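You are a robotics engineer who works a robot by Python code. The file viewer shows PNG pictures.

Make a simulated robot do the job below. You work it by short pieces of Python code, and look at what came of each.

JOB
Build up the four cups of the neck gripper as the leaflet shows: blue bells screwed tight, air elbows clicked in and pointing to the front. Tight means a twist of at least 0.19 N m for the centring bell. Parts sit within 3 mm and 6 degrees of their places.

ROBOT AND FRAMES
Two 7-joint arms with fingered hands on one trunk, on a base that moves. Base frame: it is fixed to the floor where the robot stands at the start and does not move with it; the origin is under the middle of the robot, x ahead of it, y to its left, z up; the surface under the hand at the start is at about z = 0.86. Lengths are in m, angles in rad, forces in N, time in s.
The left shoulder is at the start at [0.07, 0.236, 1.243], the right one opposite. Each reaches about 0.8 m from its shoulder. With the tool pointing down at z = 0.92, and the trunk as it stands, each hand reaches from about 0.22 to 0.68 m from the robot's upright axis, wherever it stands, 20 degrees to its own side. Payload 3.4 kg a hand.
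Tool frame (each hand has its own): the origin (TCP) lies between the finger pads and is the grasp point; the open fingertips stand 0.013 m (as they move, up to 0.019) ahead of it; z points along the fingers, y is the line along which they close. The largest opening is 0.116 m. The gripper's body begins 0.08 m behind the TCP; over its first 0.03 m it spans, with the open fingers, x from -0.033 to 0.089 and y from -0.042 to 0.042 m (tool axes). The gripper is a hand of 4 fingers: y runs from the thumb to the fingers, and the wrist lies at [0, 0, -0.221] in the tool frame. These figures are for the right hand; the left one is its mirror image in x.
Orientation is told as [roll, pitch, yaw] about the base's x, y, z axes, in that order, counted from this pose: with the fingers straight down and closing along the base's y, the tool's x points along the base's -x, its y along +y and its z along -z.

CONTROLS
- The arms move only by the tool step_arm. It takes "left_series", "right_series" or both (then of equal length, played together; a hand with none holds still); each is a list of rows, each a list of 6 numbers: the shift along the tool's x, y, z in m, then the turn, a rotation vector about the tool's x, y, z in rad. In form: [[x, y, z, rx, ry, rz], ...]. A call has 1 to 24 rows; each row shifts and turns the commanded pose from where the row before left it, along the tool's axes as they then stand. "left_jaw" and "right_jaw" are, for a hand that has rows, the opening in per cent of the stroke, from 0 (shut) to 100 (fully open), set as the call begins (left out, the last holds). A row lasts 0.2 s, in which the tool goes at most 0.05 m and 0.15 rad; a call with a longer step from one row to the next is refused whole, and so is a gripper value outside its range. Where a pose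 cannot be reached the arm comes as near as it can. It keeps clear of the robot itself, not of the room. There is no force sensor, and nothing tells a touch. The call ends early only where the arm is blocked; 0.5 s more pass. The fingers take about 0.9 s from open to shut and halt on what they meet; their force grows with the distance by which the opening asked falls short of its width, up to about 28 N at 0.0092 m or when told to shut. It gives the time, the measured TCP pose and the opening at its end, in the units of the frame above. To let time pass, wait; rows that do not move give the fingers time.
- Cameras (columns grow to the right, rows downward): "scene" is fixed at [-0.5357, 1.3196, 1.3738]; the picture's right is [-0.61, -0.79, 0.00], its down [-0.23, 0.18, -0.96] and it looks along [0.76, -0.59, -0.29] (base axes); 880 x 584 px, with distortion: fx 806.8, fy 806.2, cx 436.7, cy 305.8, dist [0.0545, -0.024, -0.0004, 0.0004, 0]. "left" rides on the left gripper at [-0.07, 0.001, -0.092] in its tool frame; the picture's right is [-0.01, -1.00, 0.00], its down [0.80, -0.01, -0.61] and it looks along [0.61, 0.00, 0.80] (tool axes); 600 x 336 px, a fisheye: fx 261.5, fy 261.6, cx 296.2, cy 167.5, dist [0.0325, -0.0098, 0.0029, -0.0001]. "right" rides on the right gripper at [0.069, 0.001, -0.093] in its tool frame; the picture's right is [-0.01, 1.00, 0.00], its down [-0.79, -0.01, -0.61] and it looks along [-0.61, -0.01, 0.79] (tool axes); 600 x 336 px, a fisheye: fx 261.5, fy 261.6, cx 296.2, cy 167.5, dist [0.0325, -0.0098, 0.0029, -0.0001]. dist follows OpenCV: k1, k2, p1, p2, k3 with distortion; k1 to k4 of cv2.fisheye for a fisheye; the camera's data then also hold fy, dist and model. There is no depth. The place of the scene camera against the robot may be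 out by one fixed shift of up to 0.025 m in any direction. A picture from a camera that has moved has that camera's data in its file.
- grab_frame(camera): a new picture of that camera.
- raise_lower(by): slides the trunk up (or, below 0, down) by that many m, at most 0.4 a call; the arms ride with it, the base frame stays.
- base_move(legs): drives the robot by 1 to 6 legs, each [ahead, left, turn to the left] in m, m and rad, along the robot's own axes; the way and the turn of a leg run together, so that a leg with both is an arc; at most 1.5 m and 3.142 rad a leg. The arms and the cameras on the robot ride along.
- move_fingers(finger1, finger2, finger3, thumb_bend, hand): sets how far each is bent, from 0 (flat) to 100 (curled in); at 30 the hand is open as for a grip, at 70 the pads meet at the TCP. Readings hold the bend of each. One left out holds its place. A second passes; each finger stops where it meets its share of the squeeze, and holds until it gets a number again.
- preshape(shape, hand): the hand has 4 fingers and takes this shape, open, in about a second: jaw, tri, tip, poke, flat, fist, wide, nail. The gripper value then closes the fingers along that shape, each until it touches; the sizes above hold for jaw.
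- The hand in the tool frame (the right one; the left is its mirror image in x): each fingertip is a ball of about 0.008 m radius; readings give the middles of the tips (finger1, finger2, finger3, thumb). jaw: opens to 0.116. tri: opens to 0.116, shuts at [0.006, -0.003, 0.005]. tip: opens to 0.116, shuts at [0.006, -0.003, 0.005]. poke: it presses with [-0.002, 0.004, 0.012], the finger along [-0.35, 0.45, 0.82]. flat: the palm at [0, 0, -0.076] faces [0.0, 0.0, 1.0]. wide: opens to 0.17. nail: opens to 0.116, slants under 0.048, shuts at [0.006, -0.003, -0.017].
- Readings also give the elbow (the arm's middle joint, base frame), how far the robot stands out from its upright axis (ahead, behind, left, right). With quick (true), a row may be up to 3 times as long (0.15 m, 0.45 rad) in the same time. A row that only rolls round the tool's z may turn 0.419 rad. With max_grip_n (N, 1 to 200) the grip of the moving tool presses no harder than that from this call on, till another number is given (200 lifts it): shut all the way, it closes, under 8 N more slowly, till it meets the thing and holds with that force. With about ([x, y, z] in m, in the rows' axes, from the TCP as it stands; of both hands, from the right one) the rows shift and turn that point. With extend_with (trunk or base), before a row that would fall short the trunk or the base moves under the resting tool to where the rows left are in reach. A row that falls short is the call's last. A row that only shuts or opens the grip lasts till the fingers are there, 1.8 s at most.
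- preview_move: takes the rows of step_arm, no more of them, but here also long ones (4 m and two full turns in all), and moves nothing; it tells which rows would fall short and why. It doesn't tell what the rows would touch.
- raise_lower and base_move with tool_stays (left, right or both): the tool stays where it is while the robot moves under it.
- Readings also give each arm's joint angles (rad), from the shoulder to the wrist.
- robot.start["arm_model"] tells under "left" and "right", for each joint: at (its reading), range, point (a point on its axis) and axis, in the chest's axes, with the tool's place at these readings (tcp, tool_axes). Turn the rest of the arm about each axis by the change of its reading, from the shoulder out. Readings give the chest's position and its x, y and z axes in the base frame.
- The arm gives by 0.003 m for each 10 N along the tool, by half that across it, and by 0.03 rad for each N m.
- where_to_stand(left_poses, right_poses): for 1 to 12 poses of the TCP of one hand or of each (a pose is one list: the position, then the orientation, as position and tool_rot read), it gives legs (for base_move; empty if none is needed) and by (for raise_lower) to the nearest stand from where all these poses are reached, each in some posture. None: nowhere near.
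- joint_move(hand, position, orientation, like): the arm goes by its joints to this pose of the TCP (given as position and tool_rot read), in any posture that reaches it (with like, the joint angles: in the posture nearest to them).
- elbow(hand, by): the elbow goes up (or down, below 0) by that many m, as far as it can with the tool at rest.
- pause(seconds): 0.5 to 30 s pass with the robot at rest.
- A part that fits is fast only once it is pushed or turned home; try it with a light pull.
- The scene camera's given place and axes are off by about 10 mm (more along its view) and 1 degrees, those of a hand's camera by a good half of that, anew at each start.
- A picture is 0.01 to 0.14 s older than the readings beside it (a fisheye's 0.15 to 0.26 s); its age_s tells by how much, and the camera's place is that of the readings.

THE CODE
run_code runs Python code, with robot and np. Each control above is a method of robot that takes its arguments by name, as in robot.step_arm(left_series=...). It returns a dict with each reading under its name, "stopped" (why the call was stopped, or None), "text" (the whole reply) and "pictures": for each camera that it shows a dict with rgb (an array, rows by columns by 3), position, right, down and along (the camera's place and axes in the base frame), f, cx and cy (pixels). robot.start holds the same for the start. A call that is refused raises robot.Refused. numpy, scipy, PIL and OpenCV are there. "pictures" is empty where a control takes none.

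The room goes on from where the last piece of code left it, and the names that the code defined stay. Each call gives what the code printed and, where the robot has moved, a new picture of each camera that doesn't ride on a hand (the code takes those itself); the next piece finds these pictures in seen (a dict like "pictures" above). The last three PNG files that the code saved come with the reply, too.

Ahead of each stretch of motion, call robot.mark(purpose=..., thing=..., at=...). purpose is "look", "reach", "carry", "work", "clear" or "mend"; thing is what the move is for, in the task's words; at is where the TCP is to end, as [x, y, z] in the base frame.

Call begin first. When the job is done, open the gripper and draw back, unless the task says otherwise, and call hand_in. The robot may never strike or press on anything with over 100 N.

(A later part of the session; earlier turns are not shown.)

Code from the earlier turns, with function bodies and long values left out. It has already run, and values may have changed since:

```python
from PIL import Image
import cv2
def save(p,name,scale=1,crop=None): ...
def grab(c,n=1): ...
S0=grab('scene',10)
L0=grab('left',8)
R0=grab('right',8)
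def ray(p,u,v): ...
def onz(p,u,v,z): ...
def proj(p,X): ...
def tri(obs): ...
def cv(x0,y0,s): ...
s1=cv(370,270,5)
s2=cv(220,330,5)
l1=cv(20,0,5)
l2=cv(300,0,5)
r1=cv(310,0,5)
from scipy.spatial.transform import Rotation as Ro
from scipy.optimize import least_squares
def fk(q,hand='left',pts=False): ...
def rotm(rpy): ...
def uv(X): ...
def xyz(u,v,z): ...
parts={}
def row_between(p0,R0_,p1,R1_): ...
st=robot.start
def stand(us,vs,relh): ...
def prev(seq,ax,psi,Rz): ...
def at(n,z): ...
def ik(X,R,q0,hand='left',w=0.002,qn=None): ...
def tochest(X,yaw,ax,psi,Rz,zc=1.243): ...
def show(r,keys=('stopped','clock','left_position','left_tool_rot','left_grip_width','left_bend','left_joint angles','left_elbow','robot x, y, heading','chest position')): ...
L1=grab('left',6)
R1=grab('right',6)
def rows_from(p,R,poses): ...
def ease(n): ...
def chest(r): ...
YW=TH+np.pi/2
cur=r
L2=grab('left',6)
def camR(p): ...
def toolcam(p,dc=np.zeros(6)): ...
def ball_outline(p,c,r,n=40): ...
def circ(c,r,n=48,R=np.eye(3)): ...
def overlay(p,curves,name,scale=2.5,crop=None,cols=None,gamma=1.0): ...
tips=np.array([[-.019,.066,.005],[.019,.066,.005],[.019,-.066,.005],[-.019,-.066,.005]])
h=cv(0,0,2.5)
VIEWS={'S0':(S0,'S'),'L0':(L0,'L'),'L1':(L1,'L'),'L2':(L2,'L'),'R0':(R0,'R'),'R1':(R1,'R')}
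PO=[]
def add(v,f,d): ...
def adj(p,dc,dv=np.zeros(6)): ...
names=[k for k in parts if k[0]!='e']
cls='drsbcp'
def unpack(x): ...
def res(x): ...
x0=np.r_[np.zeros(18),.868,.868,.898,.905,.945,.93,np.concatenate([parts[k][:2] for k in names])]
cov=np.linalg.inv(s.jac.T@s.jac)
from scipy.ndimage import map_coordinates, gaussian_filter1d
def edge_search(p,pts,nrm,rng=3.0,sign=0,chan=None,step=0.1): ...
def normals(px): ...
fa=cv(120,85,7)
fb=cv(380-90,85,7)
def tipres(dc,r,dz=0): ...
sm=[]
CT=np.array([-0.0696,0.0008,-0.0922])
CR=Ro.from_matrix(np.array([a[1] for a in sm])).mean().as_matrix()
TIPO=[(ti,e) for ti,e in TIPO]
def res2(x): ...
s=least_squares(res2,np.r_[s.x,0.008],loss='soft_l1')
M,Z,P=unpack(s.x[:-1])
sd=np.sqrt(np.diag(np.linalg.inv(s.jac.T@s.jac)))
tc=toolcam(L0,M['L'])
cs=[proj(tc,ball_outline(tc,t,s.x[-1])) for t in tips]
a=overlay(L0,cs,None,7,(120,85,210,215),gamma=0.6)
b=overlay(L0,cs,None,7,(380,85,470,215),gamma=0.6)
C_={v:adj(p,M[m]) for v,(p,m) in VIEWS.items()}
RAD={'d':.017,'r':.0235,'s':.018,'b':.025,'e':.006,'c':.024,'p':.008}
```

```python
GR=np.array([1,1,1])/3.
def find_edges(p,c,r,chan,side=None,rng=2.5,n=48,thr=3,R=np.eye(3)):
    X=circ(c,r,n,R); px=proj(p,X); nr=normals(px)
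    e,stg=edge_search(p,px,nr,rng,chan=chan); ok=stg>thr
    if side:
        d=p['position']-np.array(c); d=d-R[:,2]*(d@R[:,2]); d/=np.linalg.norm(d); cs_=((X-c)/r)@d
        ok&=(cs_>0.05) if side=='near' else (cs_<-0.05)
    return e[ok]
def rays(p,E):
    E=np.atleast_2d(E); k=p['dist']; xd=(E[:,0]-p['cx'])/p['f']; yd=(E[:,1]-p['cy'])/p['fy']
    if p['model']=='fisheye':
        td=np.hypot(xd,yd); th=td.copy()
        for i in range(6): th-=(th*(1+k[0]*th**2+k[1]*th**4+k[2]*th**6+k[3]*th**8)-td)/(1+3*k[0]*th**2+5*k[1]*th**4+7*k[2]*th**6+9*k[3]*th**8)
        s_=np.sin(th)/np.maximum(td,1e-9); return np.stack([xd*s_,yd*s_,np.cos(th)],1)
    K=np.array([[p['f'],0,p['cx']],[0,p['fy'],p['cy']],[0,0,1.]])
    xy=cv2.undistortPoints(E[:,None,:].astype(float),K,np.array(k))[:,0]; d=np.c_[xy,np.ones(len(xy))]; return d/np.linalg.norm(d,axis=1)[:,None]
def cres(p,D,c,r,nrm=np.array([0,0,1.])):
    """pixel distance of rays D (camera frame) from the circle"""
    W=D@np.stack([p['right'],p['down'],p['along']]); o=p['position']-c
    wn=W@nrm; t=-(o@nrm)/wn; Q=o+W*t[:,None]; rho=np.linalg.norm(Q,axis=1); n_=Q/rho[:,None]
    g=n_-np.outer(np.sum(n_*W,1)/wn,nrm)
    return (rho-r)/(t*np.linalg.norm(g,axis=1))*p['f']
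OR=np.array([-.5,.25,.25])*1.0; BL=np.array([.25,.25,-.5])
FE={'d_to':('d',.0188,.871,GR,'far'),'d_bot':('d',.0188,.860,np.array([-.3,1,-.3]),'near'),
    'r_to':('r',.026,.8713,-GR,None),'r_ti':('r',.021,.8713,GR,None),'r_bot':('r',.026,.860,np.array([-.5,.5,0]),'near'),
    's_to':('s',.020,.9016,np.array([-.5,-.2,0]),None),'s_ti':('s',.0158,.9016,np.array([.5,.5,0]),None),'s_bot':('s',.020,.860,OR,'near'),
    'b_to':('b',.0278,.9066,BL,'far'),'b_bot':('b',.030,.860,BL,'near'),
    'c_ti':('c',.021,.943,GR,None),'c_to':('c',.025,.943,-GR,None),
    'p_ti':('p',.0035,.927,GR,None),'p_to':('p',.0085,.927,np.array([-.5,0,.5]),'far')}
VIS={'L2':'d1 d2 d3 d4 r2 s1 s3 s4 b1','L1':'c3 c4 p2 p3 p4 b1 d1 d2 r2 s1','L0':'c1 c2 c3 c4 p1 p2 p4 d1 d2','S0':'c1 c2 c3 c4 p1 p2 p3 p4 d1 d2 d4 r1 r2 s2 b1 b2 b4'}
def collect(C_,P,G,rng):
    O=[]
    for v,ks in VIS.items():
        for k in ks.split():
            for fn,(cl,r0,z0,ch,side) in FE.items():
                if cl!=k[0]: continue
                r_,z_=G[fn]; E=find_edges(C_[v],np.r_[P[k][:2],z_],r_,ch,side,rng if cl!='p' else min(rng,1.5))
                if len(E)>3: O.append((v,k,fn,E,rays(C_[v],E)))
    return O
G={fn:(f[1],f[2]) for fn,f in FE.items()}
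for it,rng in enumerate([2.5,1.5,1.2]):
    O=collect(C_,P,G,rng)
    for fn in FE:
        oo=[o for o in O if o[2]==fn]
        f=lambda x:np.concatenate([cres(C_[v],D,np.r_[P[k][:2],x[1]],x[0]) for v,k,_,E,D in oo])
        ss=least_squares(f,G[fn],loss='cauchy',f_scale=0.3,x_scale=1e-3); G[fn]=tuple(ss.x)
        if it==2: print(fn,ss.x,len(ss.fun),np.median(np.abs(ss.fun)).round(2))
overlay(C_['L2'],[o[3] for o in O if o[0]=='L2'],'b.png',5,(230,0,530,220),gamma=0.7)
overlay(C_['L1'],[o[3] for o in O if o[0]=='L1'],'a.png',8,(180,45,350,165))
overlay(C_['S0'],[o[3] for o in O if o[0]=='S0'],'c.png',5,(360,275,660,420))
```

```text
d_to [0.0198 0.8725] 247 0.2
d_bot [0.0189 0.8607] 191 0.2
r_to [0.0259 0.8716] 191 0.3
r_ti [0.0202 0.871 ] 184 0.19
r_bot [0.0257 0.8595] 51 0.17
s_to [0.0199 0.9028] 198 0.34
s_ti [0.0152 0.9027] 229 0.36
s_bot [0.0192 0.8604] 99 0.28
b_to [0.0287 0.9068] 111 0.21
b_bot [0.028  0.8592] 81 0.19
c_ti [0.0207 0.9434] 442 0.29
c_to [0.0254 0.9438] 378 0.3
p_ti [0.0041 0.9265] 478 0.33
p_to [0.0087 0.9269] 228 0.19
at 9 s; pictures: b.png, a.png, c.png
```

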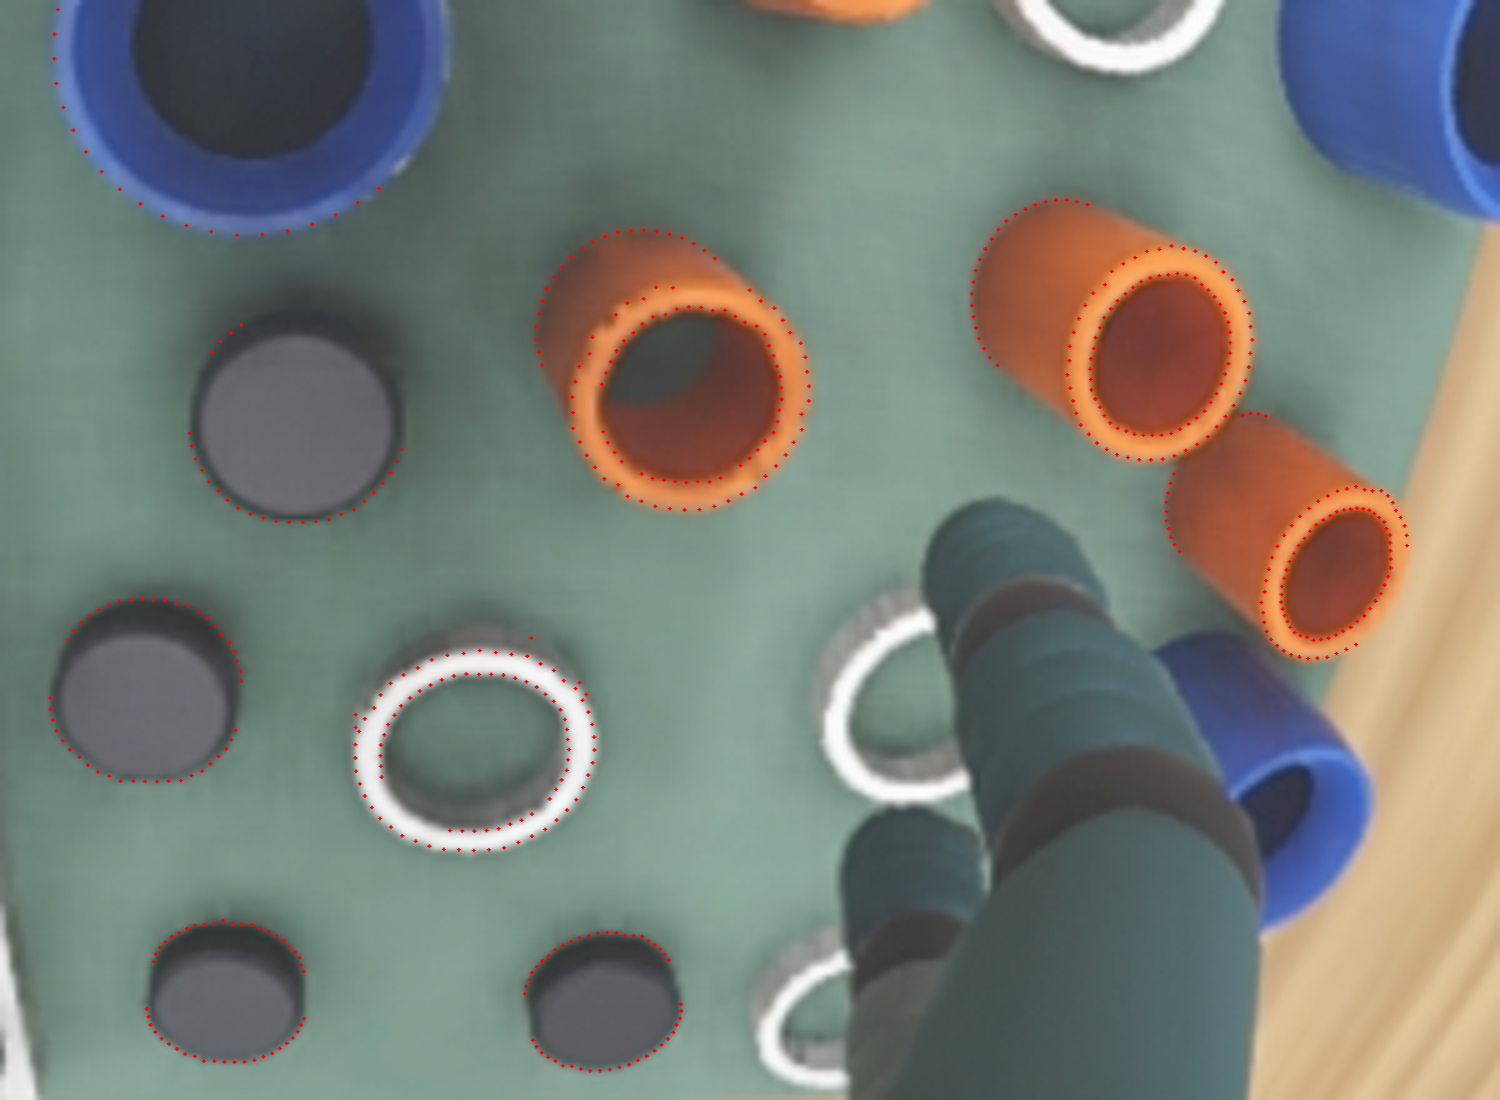

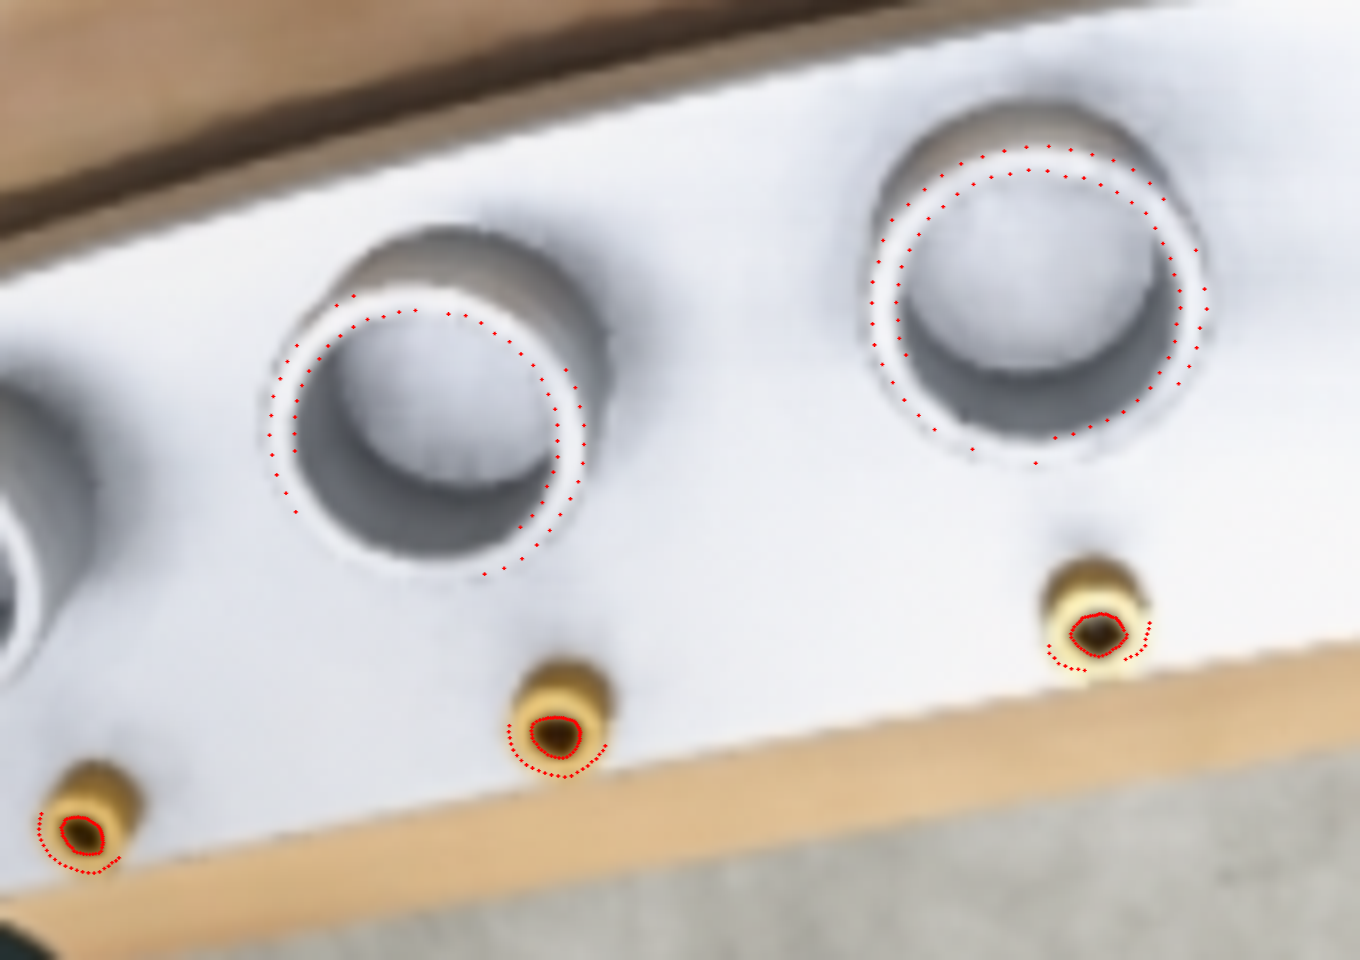

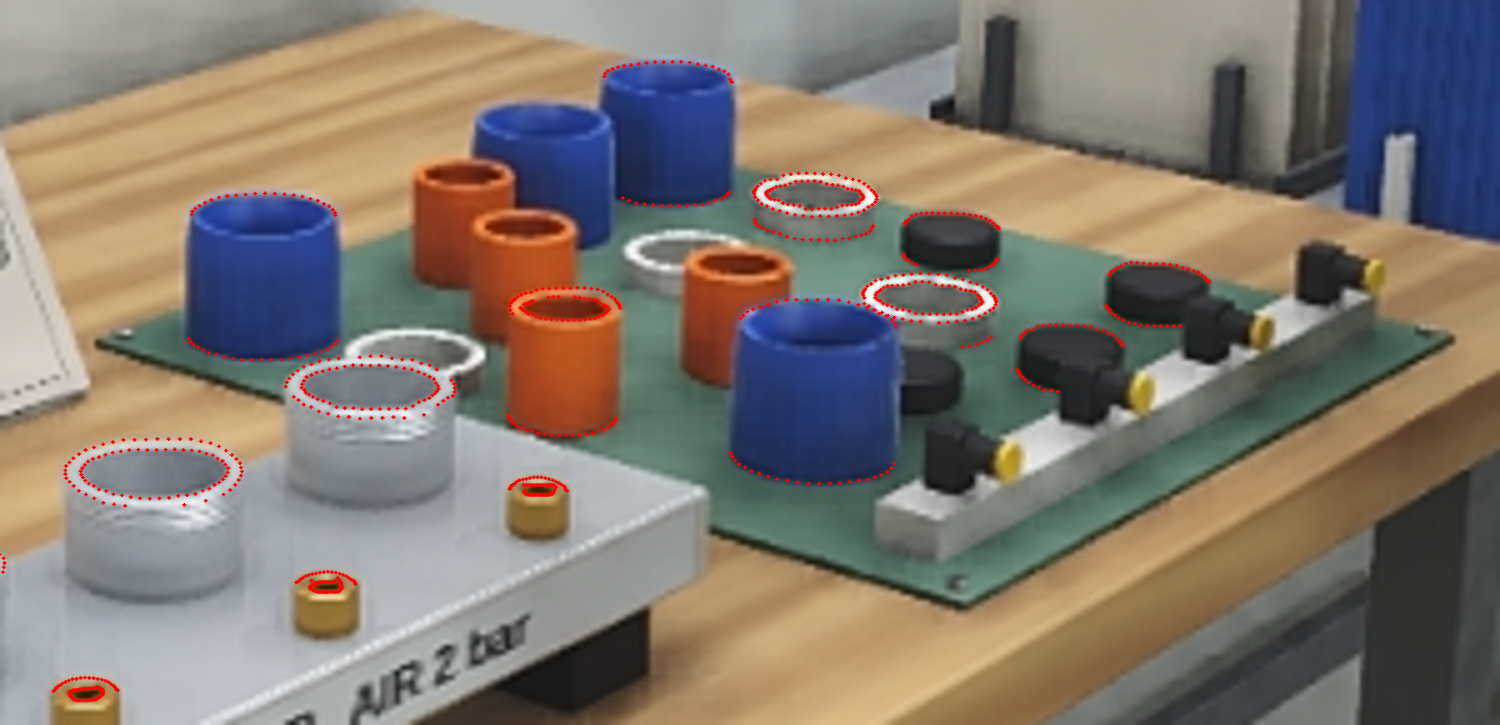

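```python
from scipy.spatial.transform import Slerp
CMD=[at('d3',1.0),rotm([0,0,YW])]
LOG=[]; LV={}
def toolpose(p):
    R=camR(p)@CR.T; return p['position']-R@CT,R
def path(pts,blend=0.04):
    pts=[np.array(a,float) for a in pts]; out=[pts[0]]
    for i in range(1,len(pts)-1):
        a,b,c=pts[i-1],pts[i],pts[i+1]; la=np.linalg.norm(b-a); lc=np.linalg.norm(c-b)
        if la<1e-6 or lc<1e-6: continue
        b0=b+(a-b)/la*min(blend,la*(0.5 if i>1 else 0.6)); b1=b+(c-b)/lc*min(blend,lc*(0.5 if i<len(pts)-2 else 0.6))
        for t in np.linspace(0,1,12): out.append((1-t)**2*b0+2*t*(1-t)*b+t*t*b1)
    out.append(pts[-1]); return np.array(out)
def plan(wps,R1=None,vmax=0.22,acc=0.35,blend=0.04,rs=(0,1),nmin=2,start=None):
    p0,R0_=start or CMD; R1=R0_ if R1 is None else R1
    pl=path([p0]+list(wps),blend); sl=np.r_[0,np.cumsum(np.linalg.norm(np.diff(pl,axis=0),axis=1))]; L=max(sl[-1],1e-9)
    ang=Ro.from_matrix(R0_.T@R1).as_rotvec(); ta=min(vmax/acc,np.sqrt(L/acc)); T=L/(acc*ta)+ta
    n=max(nmin,int(np.ceil(T/0.2))); fa_=min(ta/T,0.5)
    while True:
        t=np.arange(1,n+1)/n; vm=1/(1-fa_)
        s_=np.where(t<fa_,vm*t*t/(2*fa_),np.where(t>1-fa_,1-vm*(1-t)**2/(2*fa_),vm*(t-fa_/2)))
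        w=np.clip((s_-rs[0])/(rs[1]-rs[0]),0,1)
        poses=[(np.array([np.interp(a*L,sl,pl[:,j]) for j in range(3)]),R0_@Ro.from_rotvec(ang*b).as_matrix()) for a,b in zip(s_,w)]
        rows=rows_from(p0,R0_,poses); A=np.array(rows)
        if np.linalg.norm(A[:,:3],axis=1).max()<0.049 and np.linalg.norm(A[:,3:],axis=1).max()<0.148: return rows,poses
        n+=1
def run_rows(rows,poses,jaw=None,quiet=False,**kw):
    global cur
    for i in range(0,len(rows),24):
        k=dict(kw)
        if jaw is not None and i==0: k['left_jaw']=jaw
        cur=robot.step_arm(left_series=rows[i:i+24],**k)
        CMD[0],CMD[1]=poses[min(i+24,len(rows))-1]
        if cur['stopped']: print('STOPPED',cur['stopped']); print(cur['text']); raise RuntimeError('stopped')
    LOG.append((CMD[0].copy(),CMD[1].copy(),cur))
    if not quiet: print('cmd',CMD[0],'read-cmd mm',((np.array(cur['left_position'])-CMD[0])*1e3).round(1),'w',cur['left_grip_width'],'q',cur['left_joint angles'],'chz',cur['chest position'][2],'t',cur['clock'])
    return cur
def go(wps,R1=None,jaw=None,check=True,vmax=0.22,acc=0.35,blend=0.04,rs=(0,1),nmin=2,**kw):
    rows,poses=plan(wps,R1,vmax,acc,blend,rs,nmin)
    if check and len(rows)<=24:
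        pv=robot.preview_move(left_series=rows)
        if 'every row is in reach' not in pv['text']: print(pv['text']); raise RuntimeError('reach')
    return run_rows(rows,poses,jaw,**kw)
def look(name,n=4):
    p=grab('left',n); LV[name]=p; p['cmd']=(CMD[0].copy(),CMD[1].copy()); p['read']=cur
    tp,tR=toolpose(p); print(name,'cam-tcp - cmd mm',((tp-CMD[0])*1e3).round(1),'rot mrad',(Ro.from_matrix(tR@CMD[1].T).as_rotvec()*1e3).round(1))
    return adj(p,M['L'])
def mark(purpose,thing,X): robot.mark(purpose=purpose,thing=thing,at=[round(float(a),4) for a in X])
def Z_(X,z): return np.array([X[0],X[1],z])
look('L2')
mark('reach','black pad 1',Z_(P['d3'],0.876))
go([Z_(P['d3'],0.935)],jaw=34,nmin=5)
print(cur['left_fingertips'],cur['left_bend'])
c=look('L3'); overlay(c,[proj(c,circ(v,G[k[0]+'_to'][0])) for k,v in P.items() if k[0] in 'drsb'],'b.png',2.5,gamma=0.7)
S=grab('scene',5); save(S,'s.png',7,(470,240,630,390))
```

```text
L2 cam-tcp - cmd mm [-1.7 -1.   1. ] rot mrad [-4.2  2.5 -4.9]
cmd [0.41   0.2978 0.935 ] read-cmd mm [-0.1 -0.5 -0.1] w 0.0378 q [0.887, 0.852, -1.18, 2.234, -2.004, 1.712, 1.471] chz 1.2435 t 11.0
[[-0.0188, 0.0267, 0.0047], [0.0183, 0.0269, 0.0053], [0.0191, -0.027, 0.0045], [-0.0187, -0.0264, 0.004]] [57.0, 57.0, 57.0, 57.0]
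L3 cam-tcp - cmd mm [-0.1  0.7  0.2] rot mrad [-2.4  0.8 -4.9]
at 11 s; pictures: scene, b.png, s.png
```

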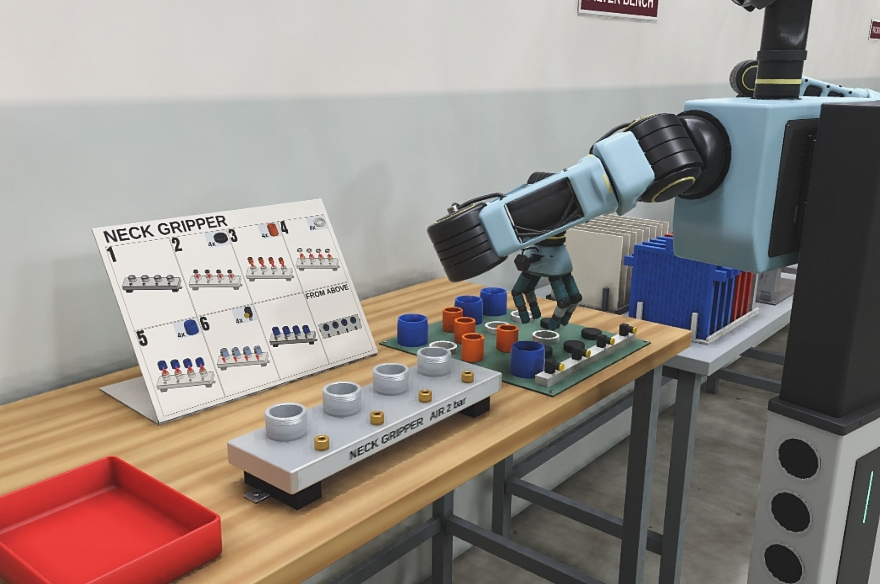

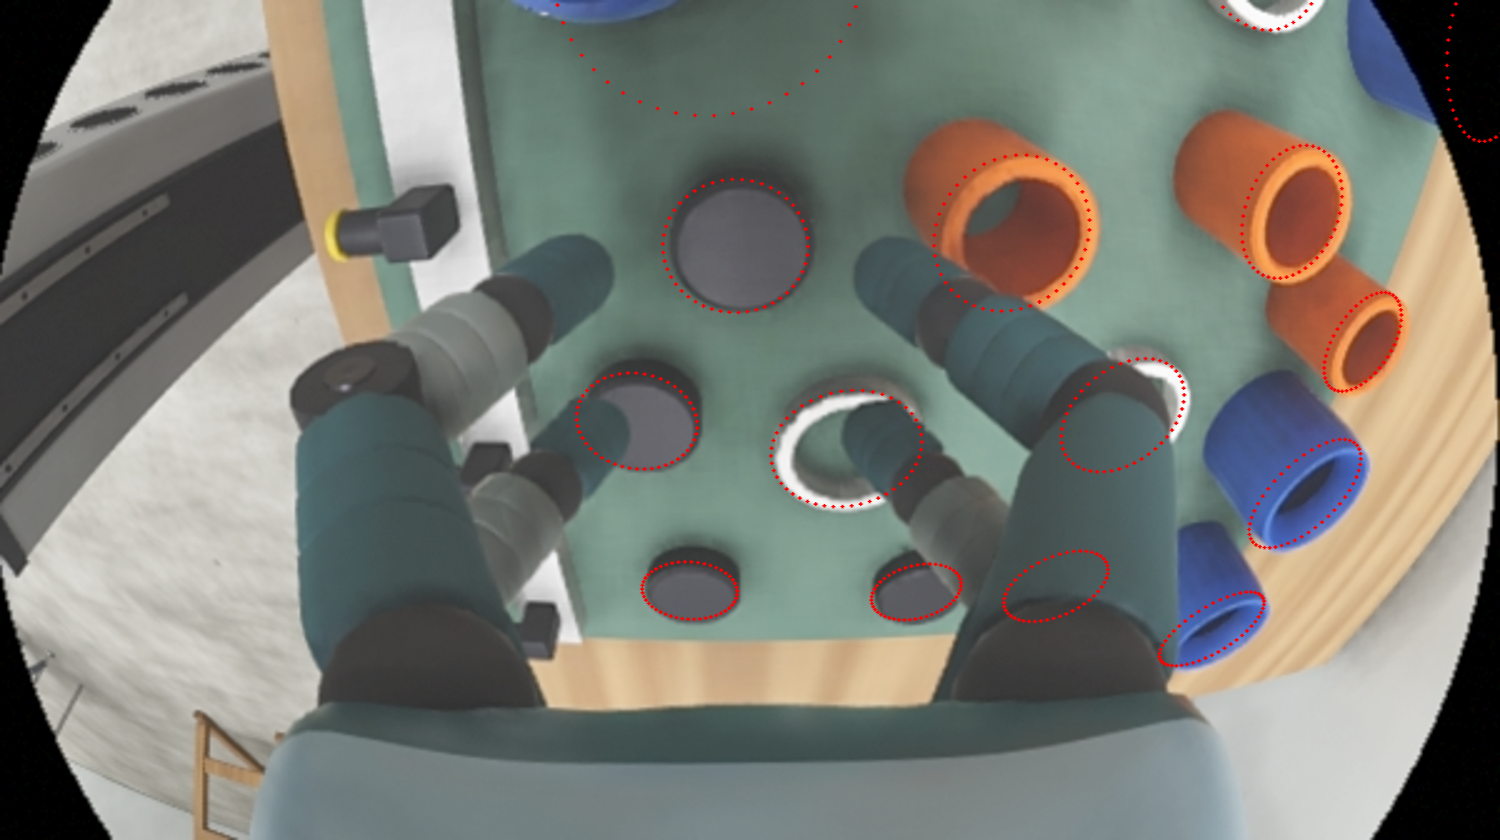

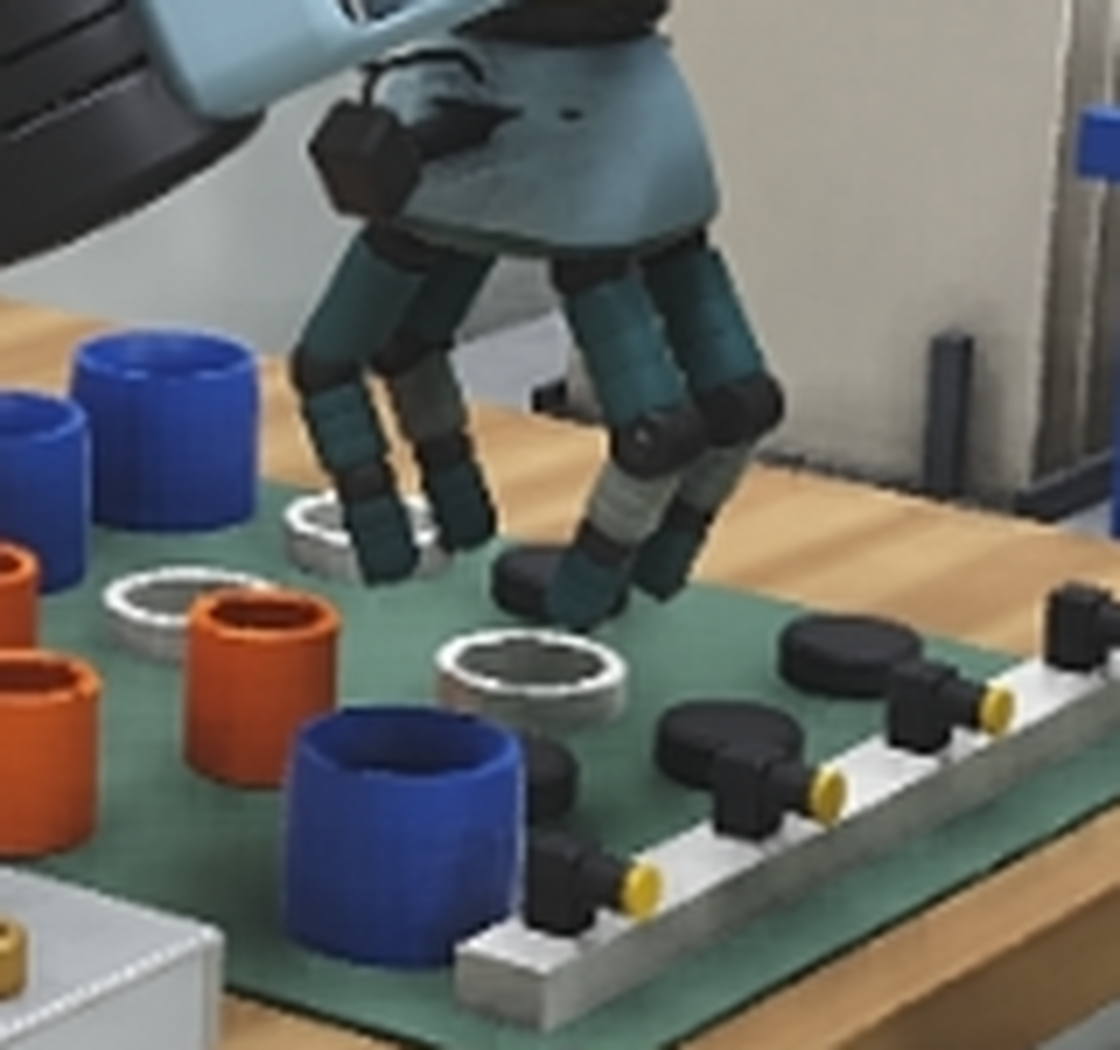

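```python
Sa=adj(S,M['S'])
a=overlay(Sa,[proj(Sa,circ(v,G[k[0]+'_to'][0],24)) for k,v in P.items()],None,5,(360,275,660,420))
d=np.abs(S['rgb'].astype(int)-S0['rgb'].astype(int)).max(-1).clip(0,60)*4
dd=np.array(Image.fromarray(d.astype(np.uint8)).crop((360,275,660,420)).resize((1500,725),Image.BICUBIC).convert('RGB'))
Image.fromarray(np.vstack([a,dd])).save('c.png')
def fit_obj(cam,k,X0,feats,rngs=(4,2,1.2),dz=0,ret=False):
    X=np.array(X0[:2],float)
    for rng in rngs:
        oo=[]
        for fn in feats:
            cl,_,_,ch,side=FE[fn]; r_,z_=G[fn]; E=find_edges(cam,np.r_[X,z_+dz],r_,ch,side,rng)
            if len(E)>2: oo.append((r_,z_+dz,rays(cam,E),E))
        ss=least_squares(lambda x:np.concatenate([cres(cam,D,np.r_[x,z_],r_) for r_,z_,D,E in oo]),X,loss='cauchy',f_scale=0.4,x_scale=1e-3); X=ss.x
    if ret: return X,np.vstack([o[3] for o in oo]),ss.fun
    return X,len(ss.fun),np.median(np.abs(ss.fun)).round(2)
FT={'d':['d_to','d_bot'],'r':['r_to','r_ti'],'s':['s_to','s_ti','s_bot'],'b':['b_to','b_bot'],'c':['c_ti','c_to'],'p':['p_ti','p_to']}
b=onz(Sa,470+402/7,240+740/7,0.9066); print(b,fit_obj(Sa,'b1',b,FT['b']))
for k in 'd1 d2 d3 d4 r2 s1 s3 s4 b3'.split():
    o=fit_obj(c,k,P[k],FT[k[0]]); o2=fit_obj(C_['L2'],k,P[k],FT[k[0]]); print(k,((o[0]-P[k][:2])*1e3).round(1),o[1:],((o2[0]-P[k][:2])*1e3).round(1))
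```

```text
[0.3608 0.383  0.9066] (array([0.36  , 0.3832]), 38, np.float64(0.16))
d1 [ 1.8 -2. ] (46, np.float64(0.15)) [-0.4 -1. ]
d2 [ 2.  -0.5] (35, np.float64(0.26)) [-0.4 -0.4]
d3 [1.7 0.5] (26, np.float64(0.1)) [-0.4  0.2]
d4 [ 3.1 -2.5] (33, np.float64(0.21)) [ 0.2 -1.1]
r2 [ 1.9 -1.1] (54, np.float64(0.32)) [-0.1 -0.7]
s1 [1.8 0.3] (95, np.float64(0.23)) [-0.3 -0.2]
s3 [3.2 0.2] (119, np.float64(0.19)) [ 0.3 -0.2]
s4 [ 4.5 -0.1] (94, np.float64(0.27)) [ 0.6 -0.4]
b3 [ 6.3 -0.8] (25, np.float64(0.23)) [ 4.4 -1.3]
at 11 s; pictures: c.png
```

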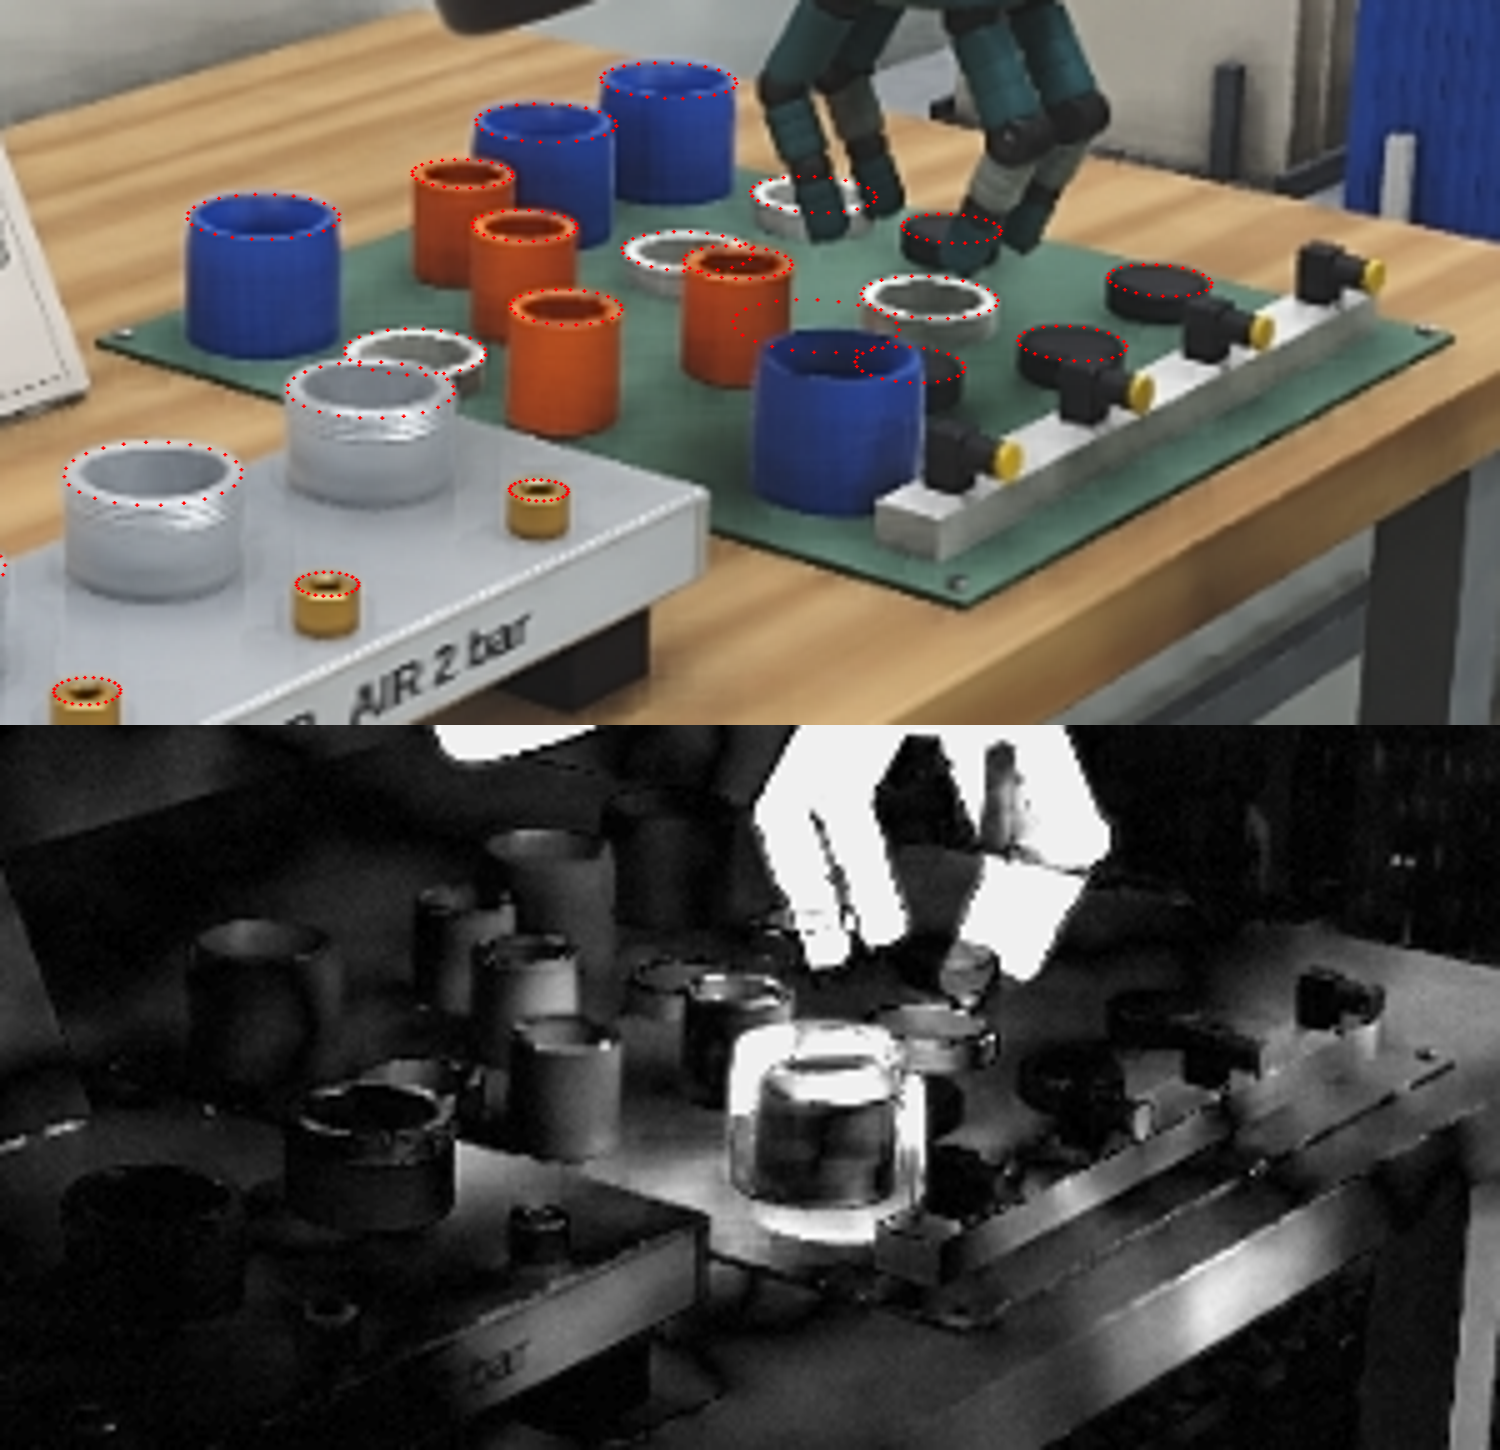

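```python
P['b1_old']=P['b1'].copy(); B1NEW=np.array([0.360,0.3832,0.9066])
def tip_edges(p,tipsX,dc,r=0.0077,rng=2.5,inward=0.55):
    tc=toolcam(p,dc); out=[]
    for t in tipsX:
        px=proj(tc,ball_outline(tc,t,r,37)[:-1]); nr=normals(px)
        a=proj(tc,t)[0]; b=proj(tc,t+0.005*np.array([0,-np.sign(t[1])*inward,np.sqrt(1-inward**2)]))[0]; d=(b-a)/np.linalg.norm(b-a)
        m=nr@d>0.1; e,stg=edge_search(p,px[m],nr[m],rng,sign=1); out.append((t,e[stg>4]))
    return out
t3=np.array([[-.019,.0268,.005],[.019,.0268,.005],[.019,-.0268,.005],[-.019,-.0268,.005]])
TE=tip_edges(LV['L3'],t3,M['L'])
tc=toolcam(L0,M['L'])
overlay(LV['L3'],[proj(tc,ball_outline(tc,t,.0077)) for t in t3]+[e for t,e in TE],'a.png',8,(195,80,385,210),cols=[(255,0,0)]*4+[(255,255,0)]*4,gamma=0.7)
```

```text
at 11 s; pictures: a.png
```

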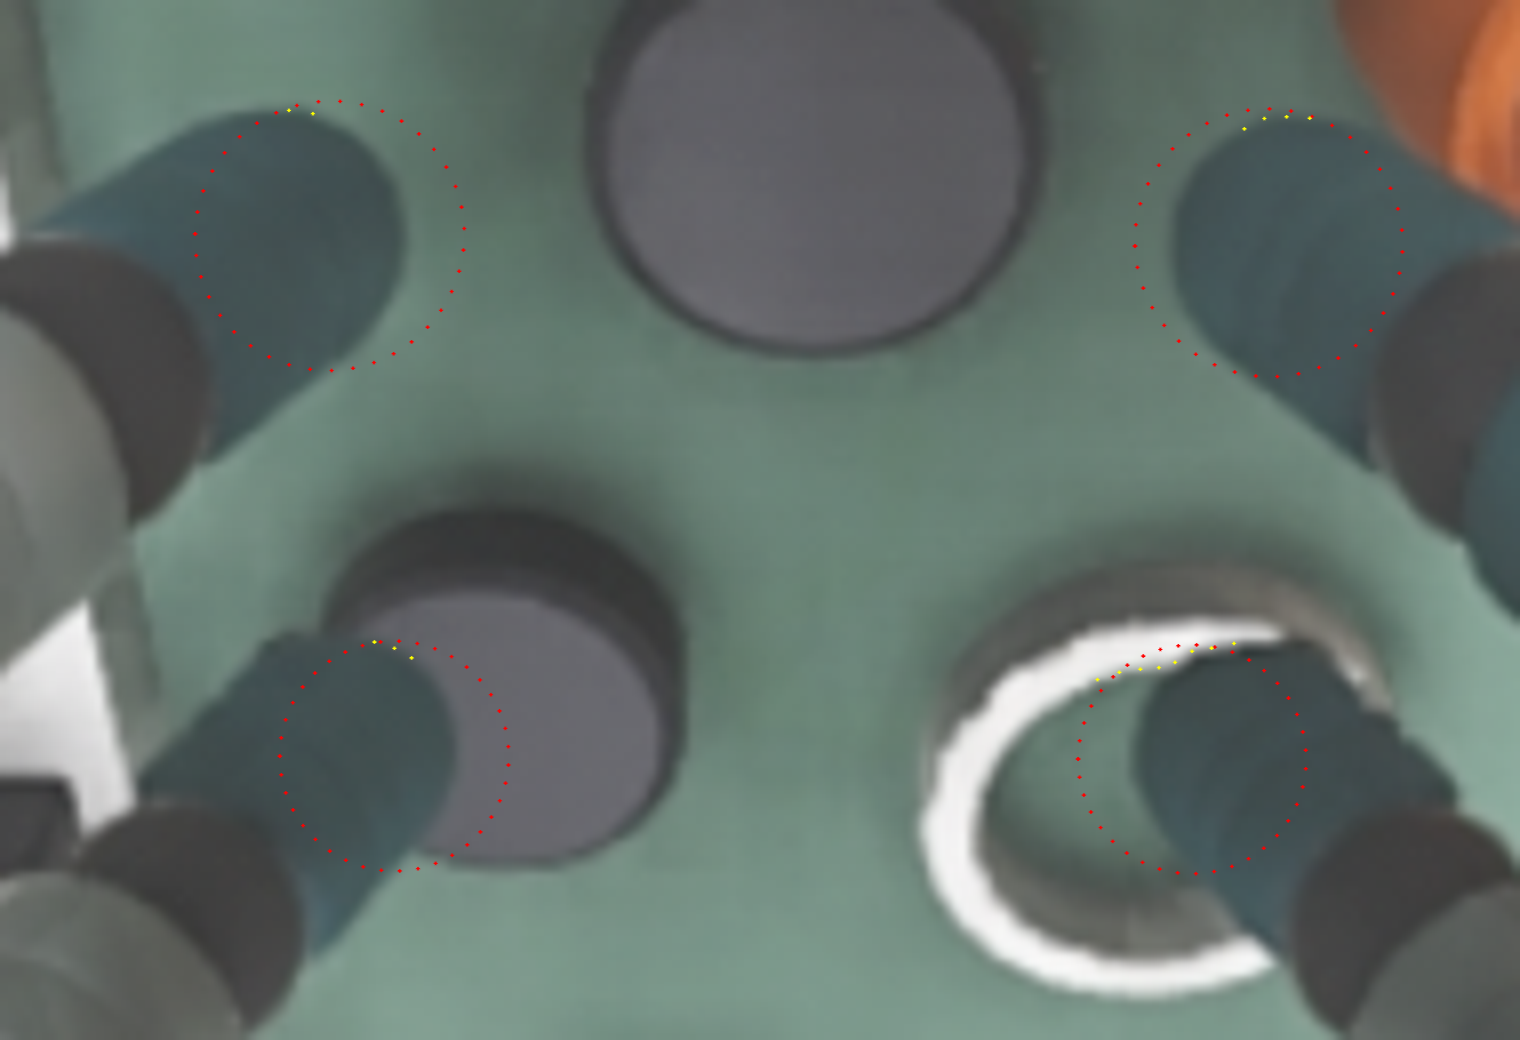

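```python
g=robot.grab_frame(camera='left'); print(g['text'])
p=g['pictures']['left']; print(p['position'],LV['L3']['position'])
save(grab('scene',8),'s.png',14,(505,270,590,335))
```

```text
taken
[0.3948 0.3667 1.0272] [0.3948 0.3667 1.0272]
at 11 s; pictures: s.png
```

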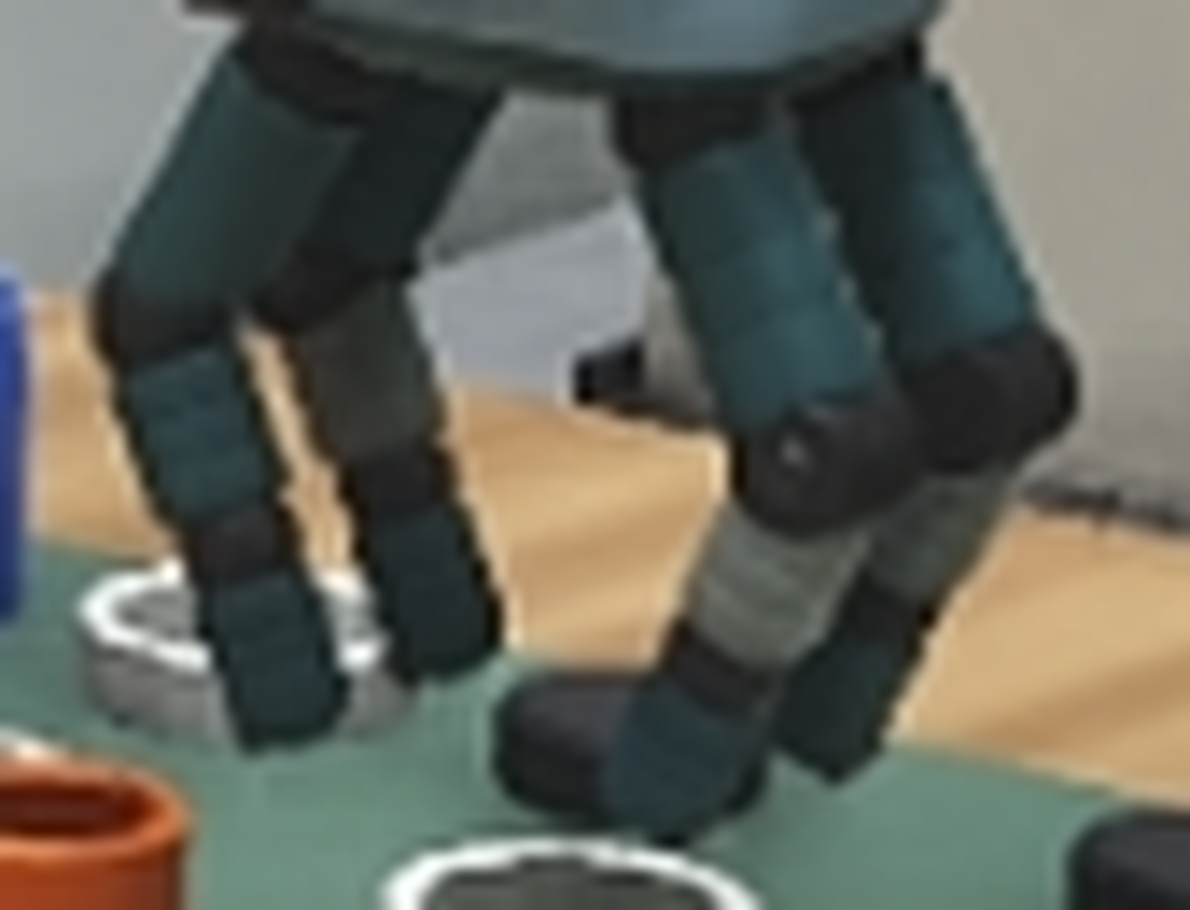

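```python
S3=grab('scene',8); Sa=adj(S3,M['S'])
tp,tR=CMD
a=overlay(Sa,[proj(Sa,ball_outline(Sa,tp+tR@t,.008,20)) for t in t3],None,14,(510,295,585,335),gamma=0.7)
tp,tR=toolpose(L0); Sb=C_['S0']
b=overlay(Sb,[proj(Sb,ball_outline(Sb,tp+tR@t,.008,20)) for t in tips],None,10,(463,195,568,245),gamma=0.7)
Image.fromarray(np.vstack([a,b])).save('a.png')
```

```text
at 11 s; pictures: a.png
```

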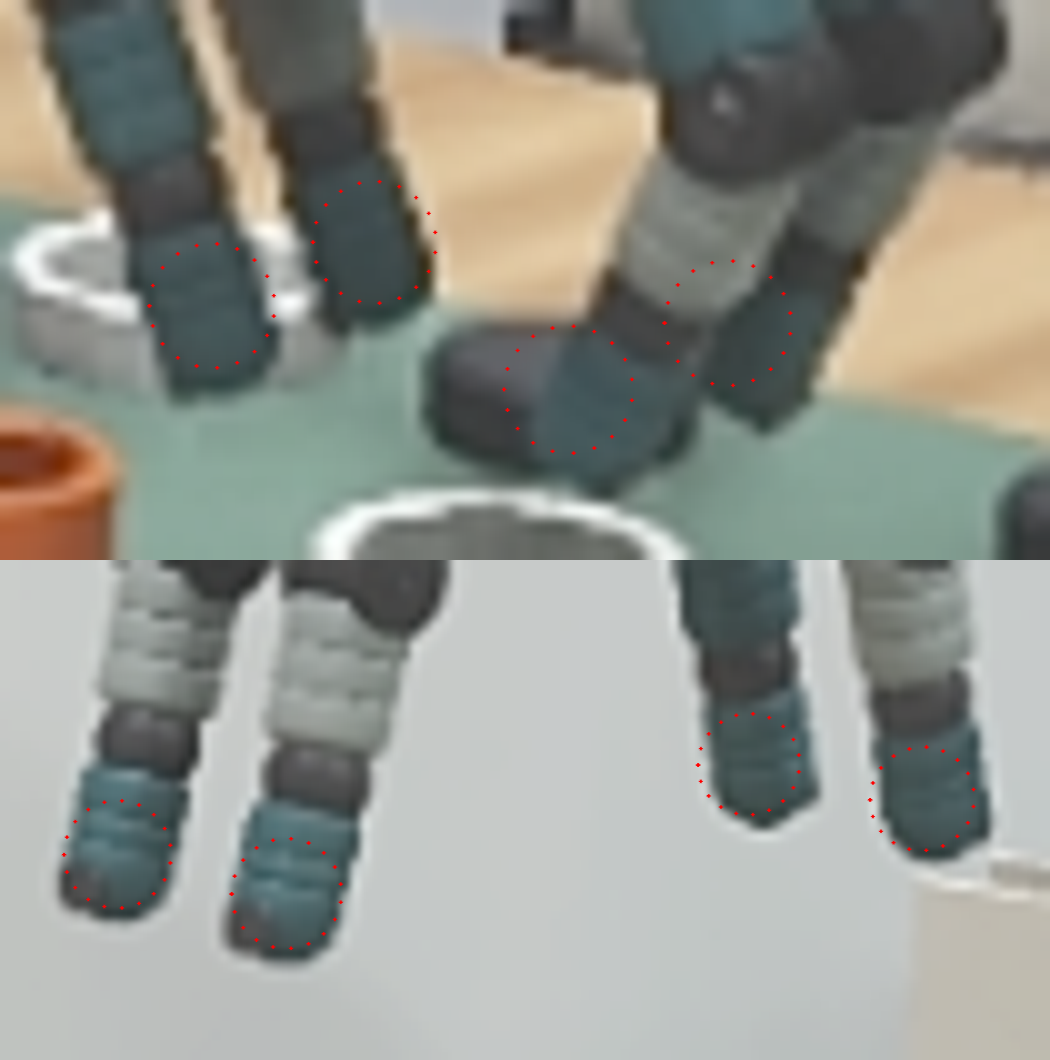

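```python
f14=cv(505,270,14)
X,e=tri([(Sa,*f14(795,455)),(c,*h(347,372))]); tp,tR=toolpose(LV['L3']); print('knuckle',tR.T@(X-tp),e)
tc=toolcam(L0,M['L'])
def onx(u,v,x): d=ray(tc,u,v); return tc['position']+d*(x-tc['position'][0])/d[0]
print('knuckle now',onx(*h(347,372),-0.030),'open',onx(*h(314,382),-0.030))
def finger_pts(yt):
    # knuckle from two links
    B=np.array([0.032,-0.080]); T=np.array([yt,0.006]); l1,l2=0.048,0.0475
    d=T-B; L=np.linalg.norm(d); a=(l1*l1-l2*l2+L*L)/(2*L); hh=np.sqrt(max(l1*l1-a*a,0)); K=B+d/L*a+np.array([d[1],-d[0]])/L*hh
    o=[(T+(K-T)*s_,0.0085+0.001*s_) for s_ in np.linspace(0,.9,8)]+[(K,0.0115)]+[(K+(B-K)*s_,0.0105) for s_ in np.linspace(.2,1,5)]
    return K,np.array([[sx*.019,sy*p_[0],p_[1],r_] for p_,r_ in o for sx in(-1,1) for sy in(-1,1)])
print(finger_pts(0.029)[0],finger_pts(0.066)[0])
K,FP=finger_pts(0.029); tp,tR=CMD
overlay(Sa,[proj(Sa,ball_outline(Sa,tp+tR@t[:3],t[3],12)) for t in FP],'a.png',14,(505,270,590,335),gamma=0.7)
for i,px in enumerate([(256,295),(553,258),(810,238),(1022,238)]):
    P['e%d'%(i+1)]=onz(C_['L0'],*l2(*px),.897); print(uv(P['e%d'%(i+1)]))
P['b1']=B1NEW; P.pop('b1_old',None)
```

```text
knuckle [-0.0262  0.0519 -0.0384] [array([-0.1,  0.1]), array([-0.5,  0.8])]
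knuckle now [-0.03    0.0474 -0.0437] open [-0.03    0.0513 -0.0458]
[ 0.0512 -0.036 ] [ 0.0602 -0.0411]
[0.3826 0.3075 0.897 ]
[0.383  0.2219 0.897 ]
[0.3839 0.1368 0.897 ]
[0.3825 0.0512 0.897 ]
at 11 s; pictures: a.png
```

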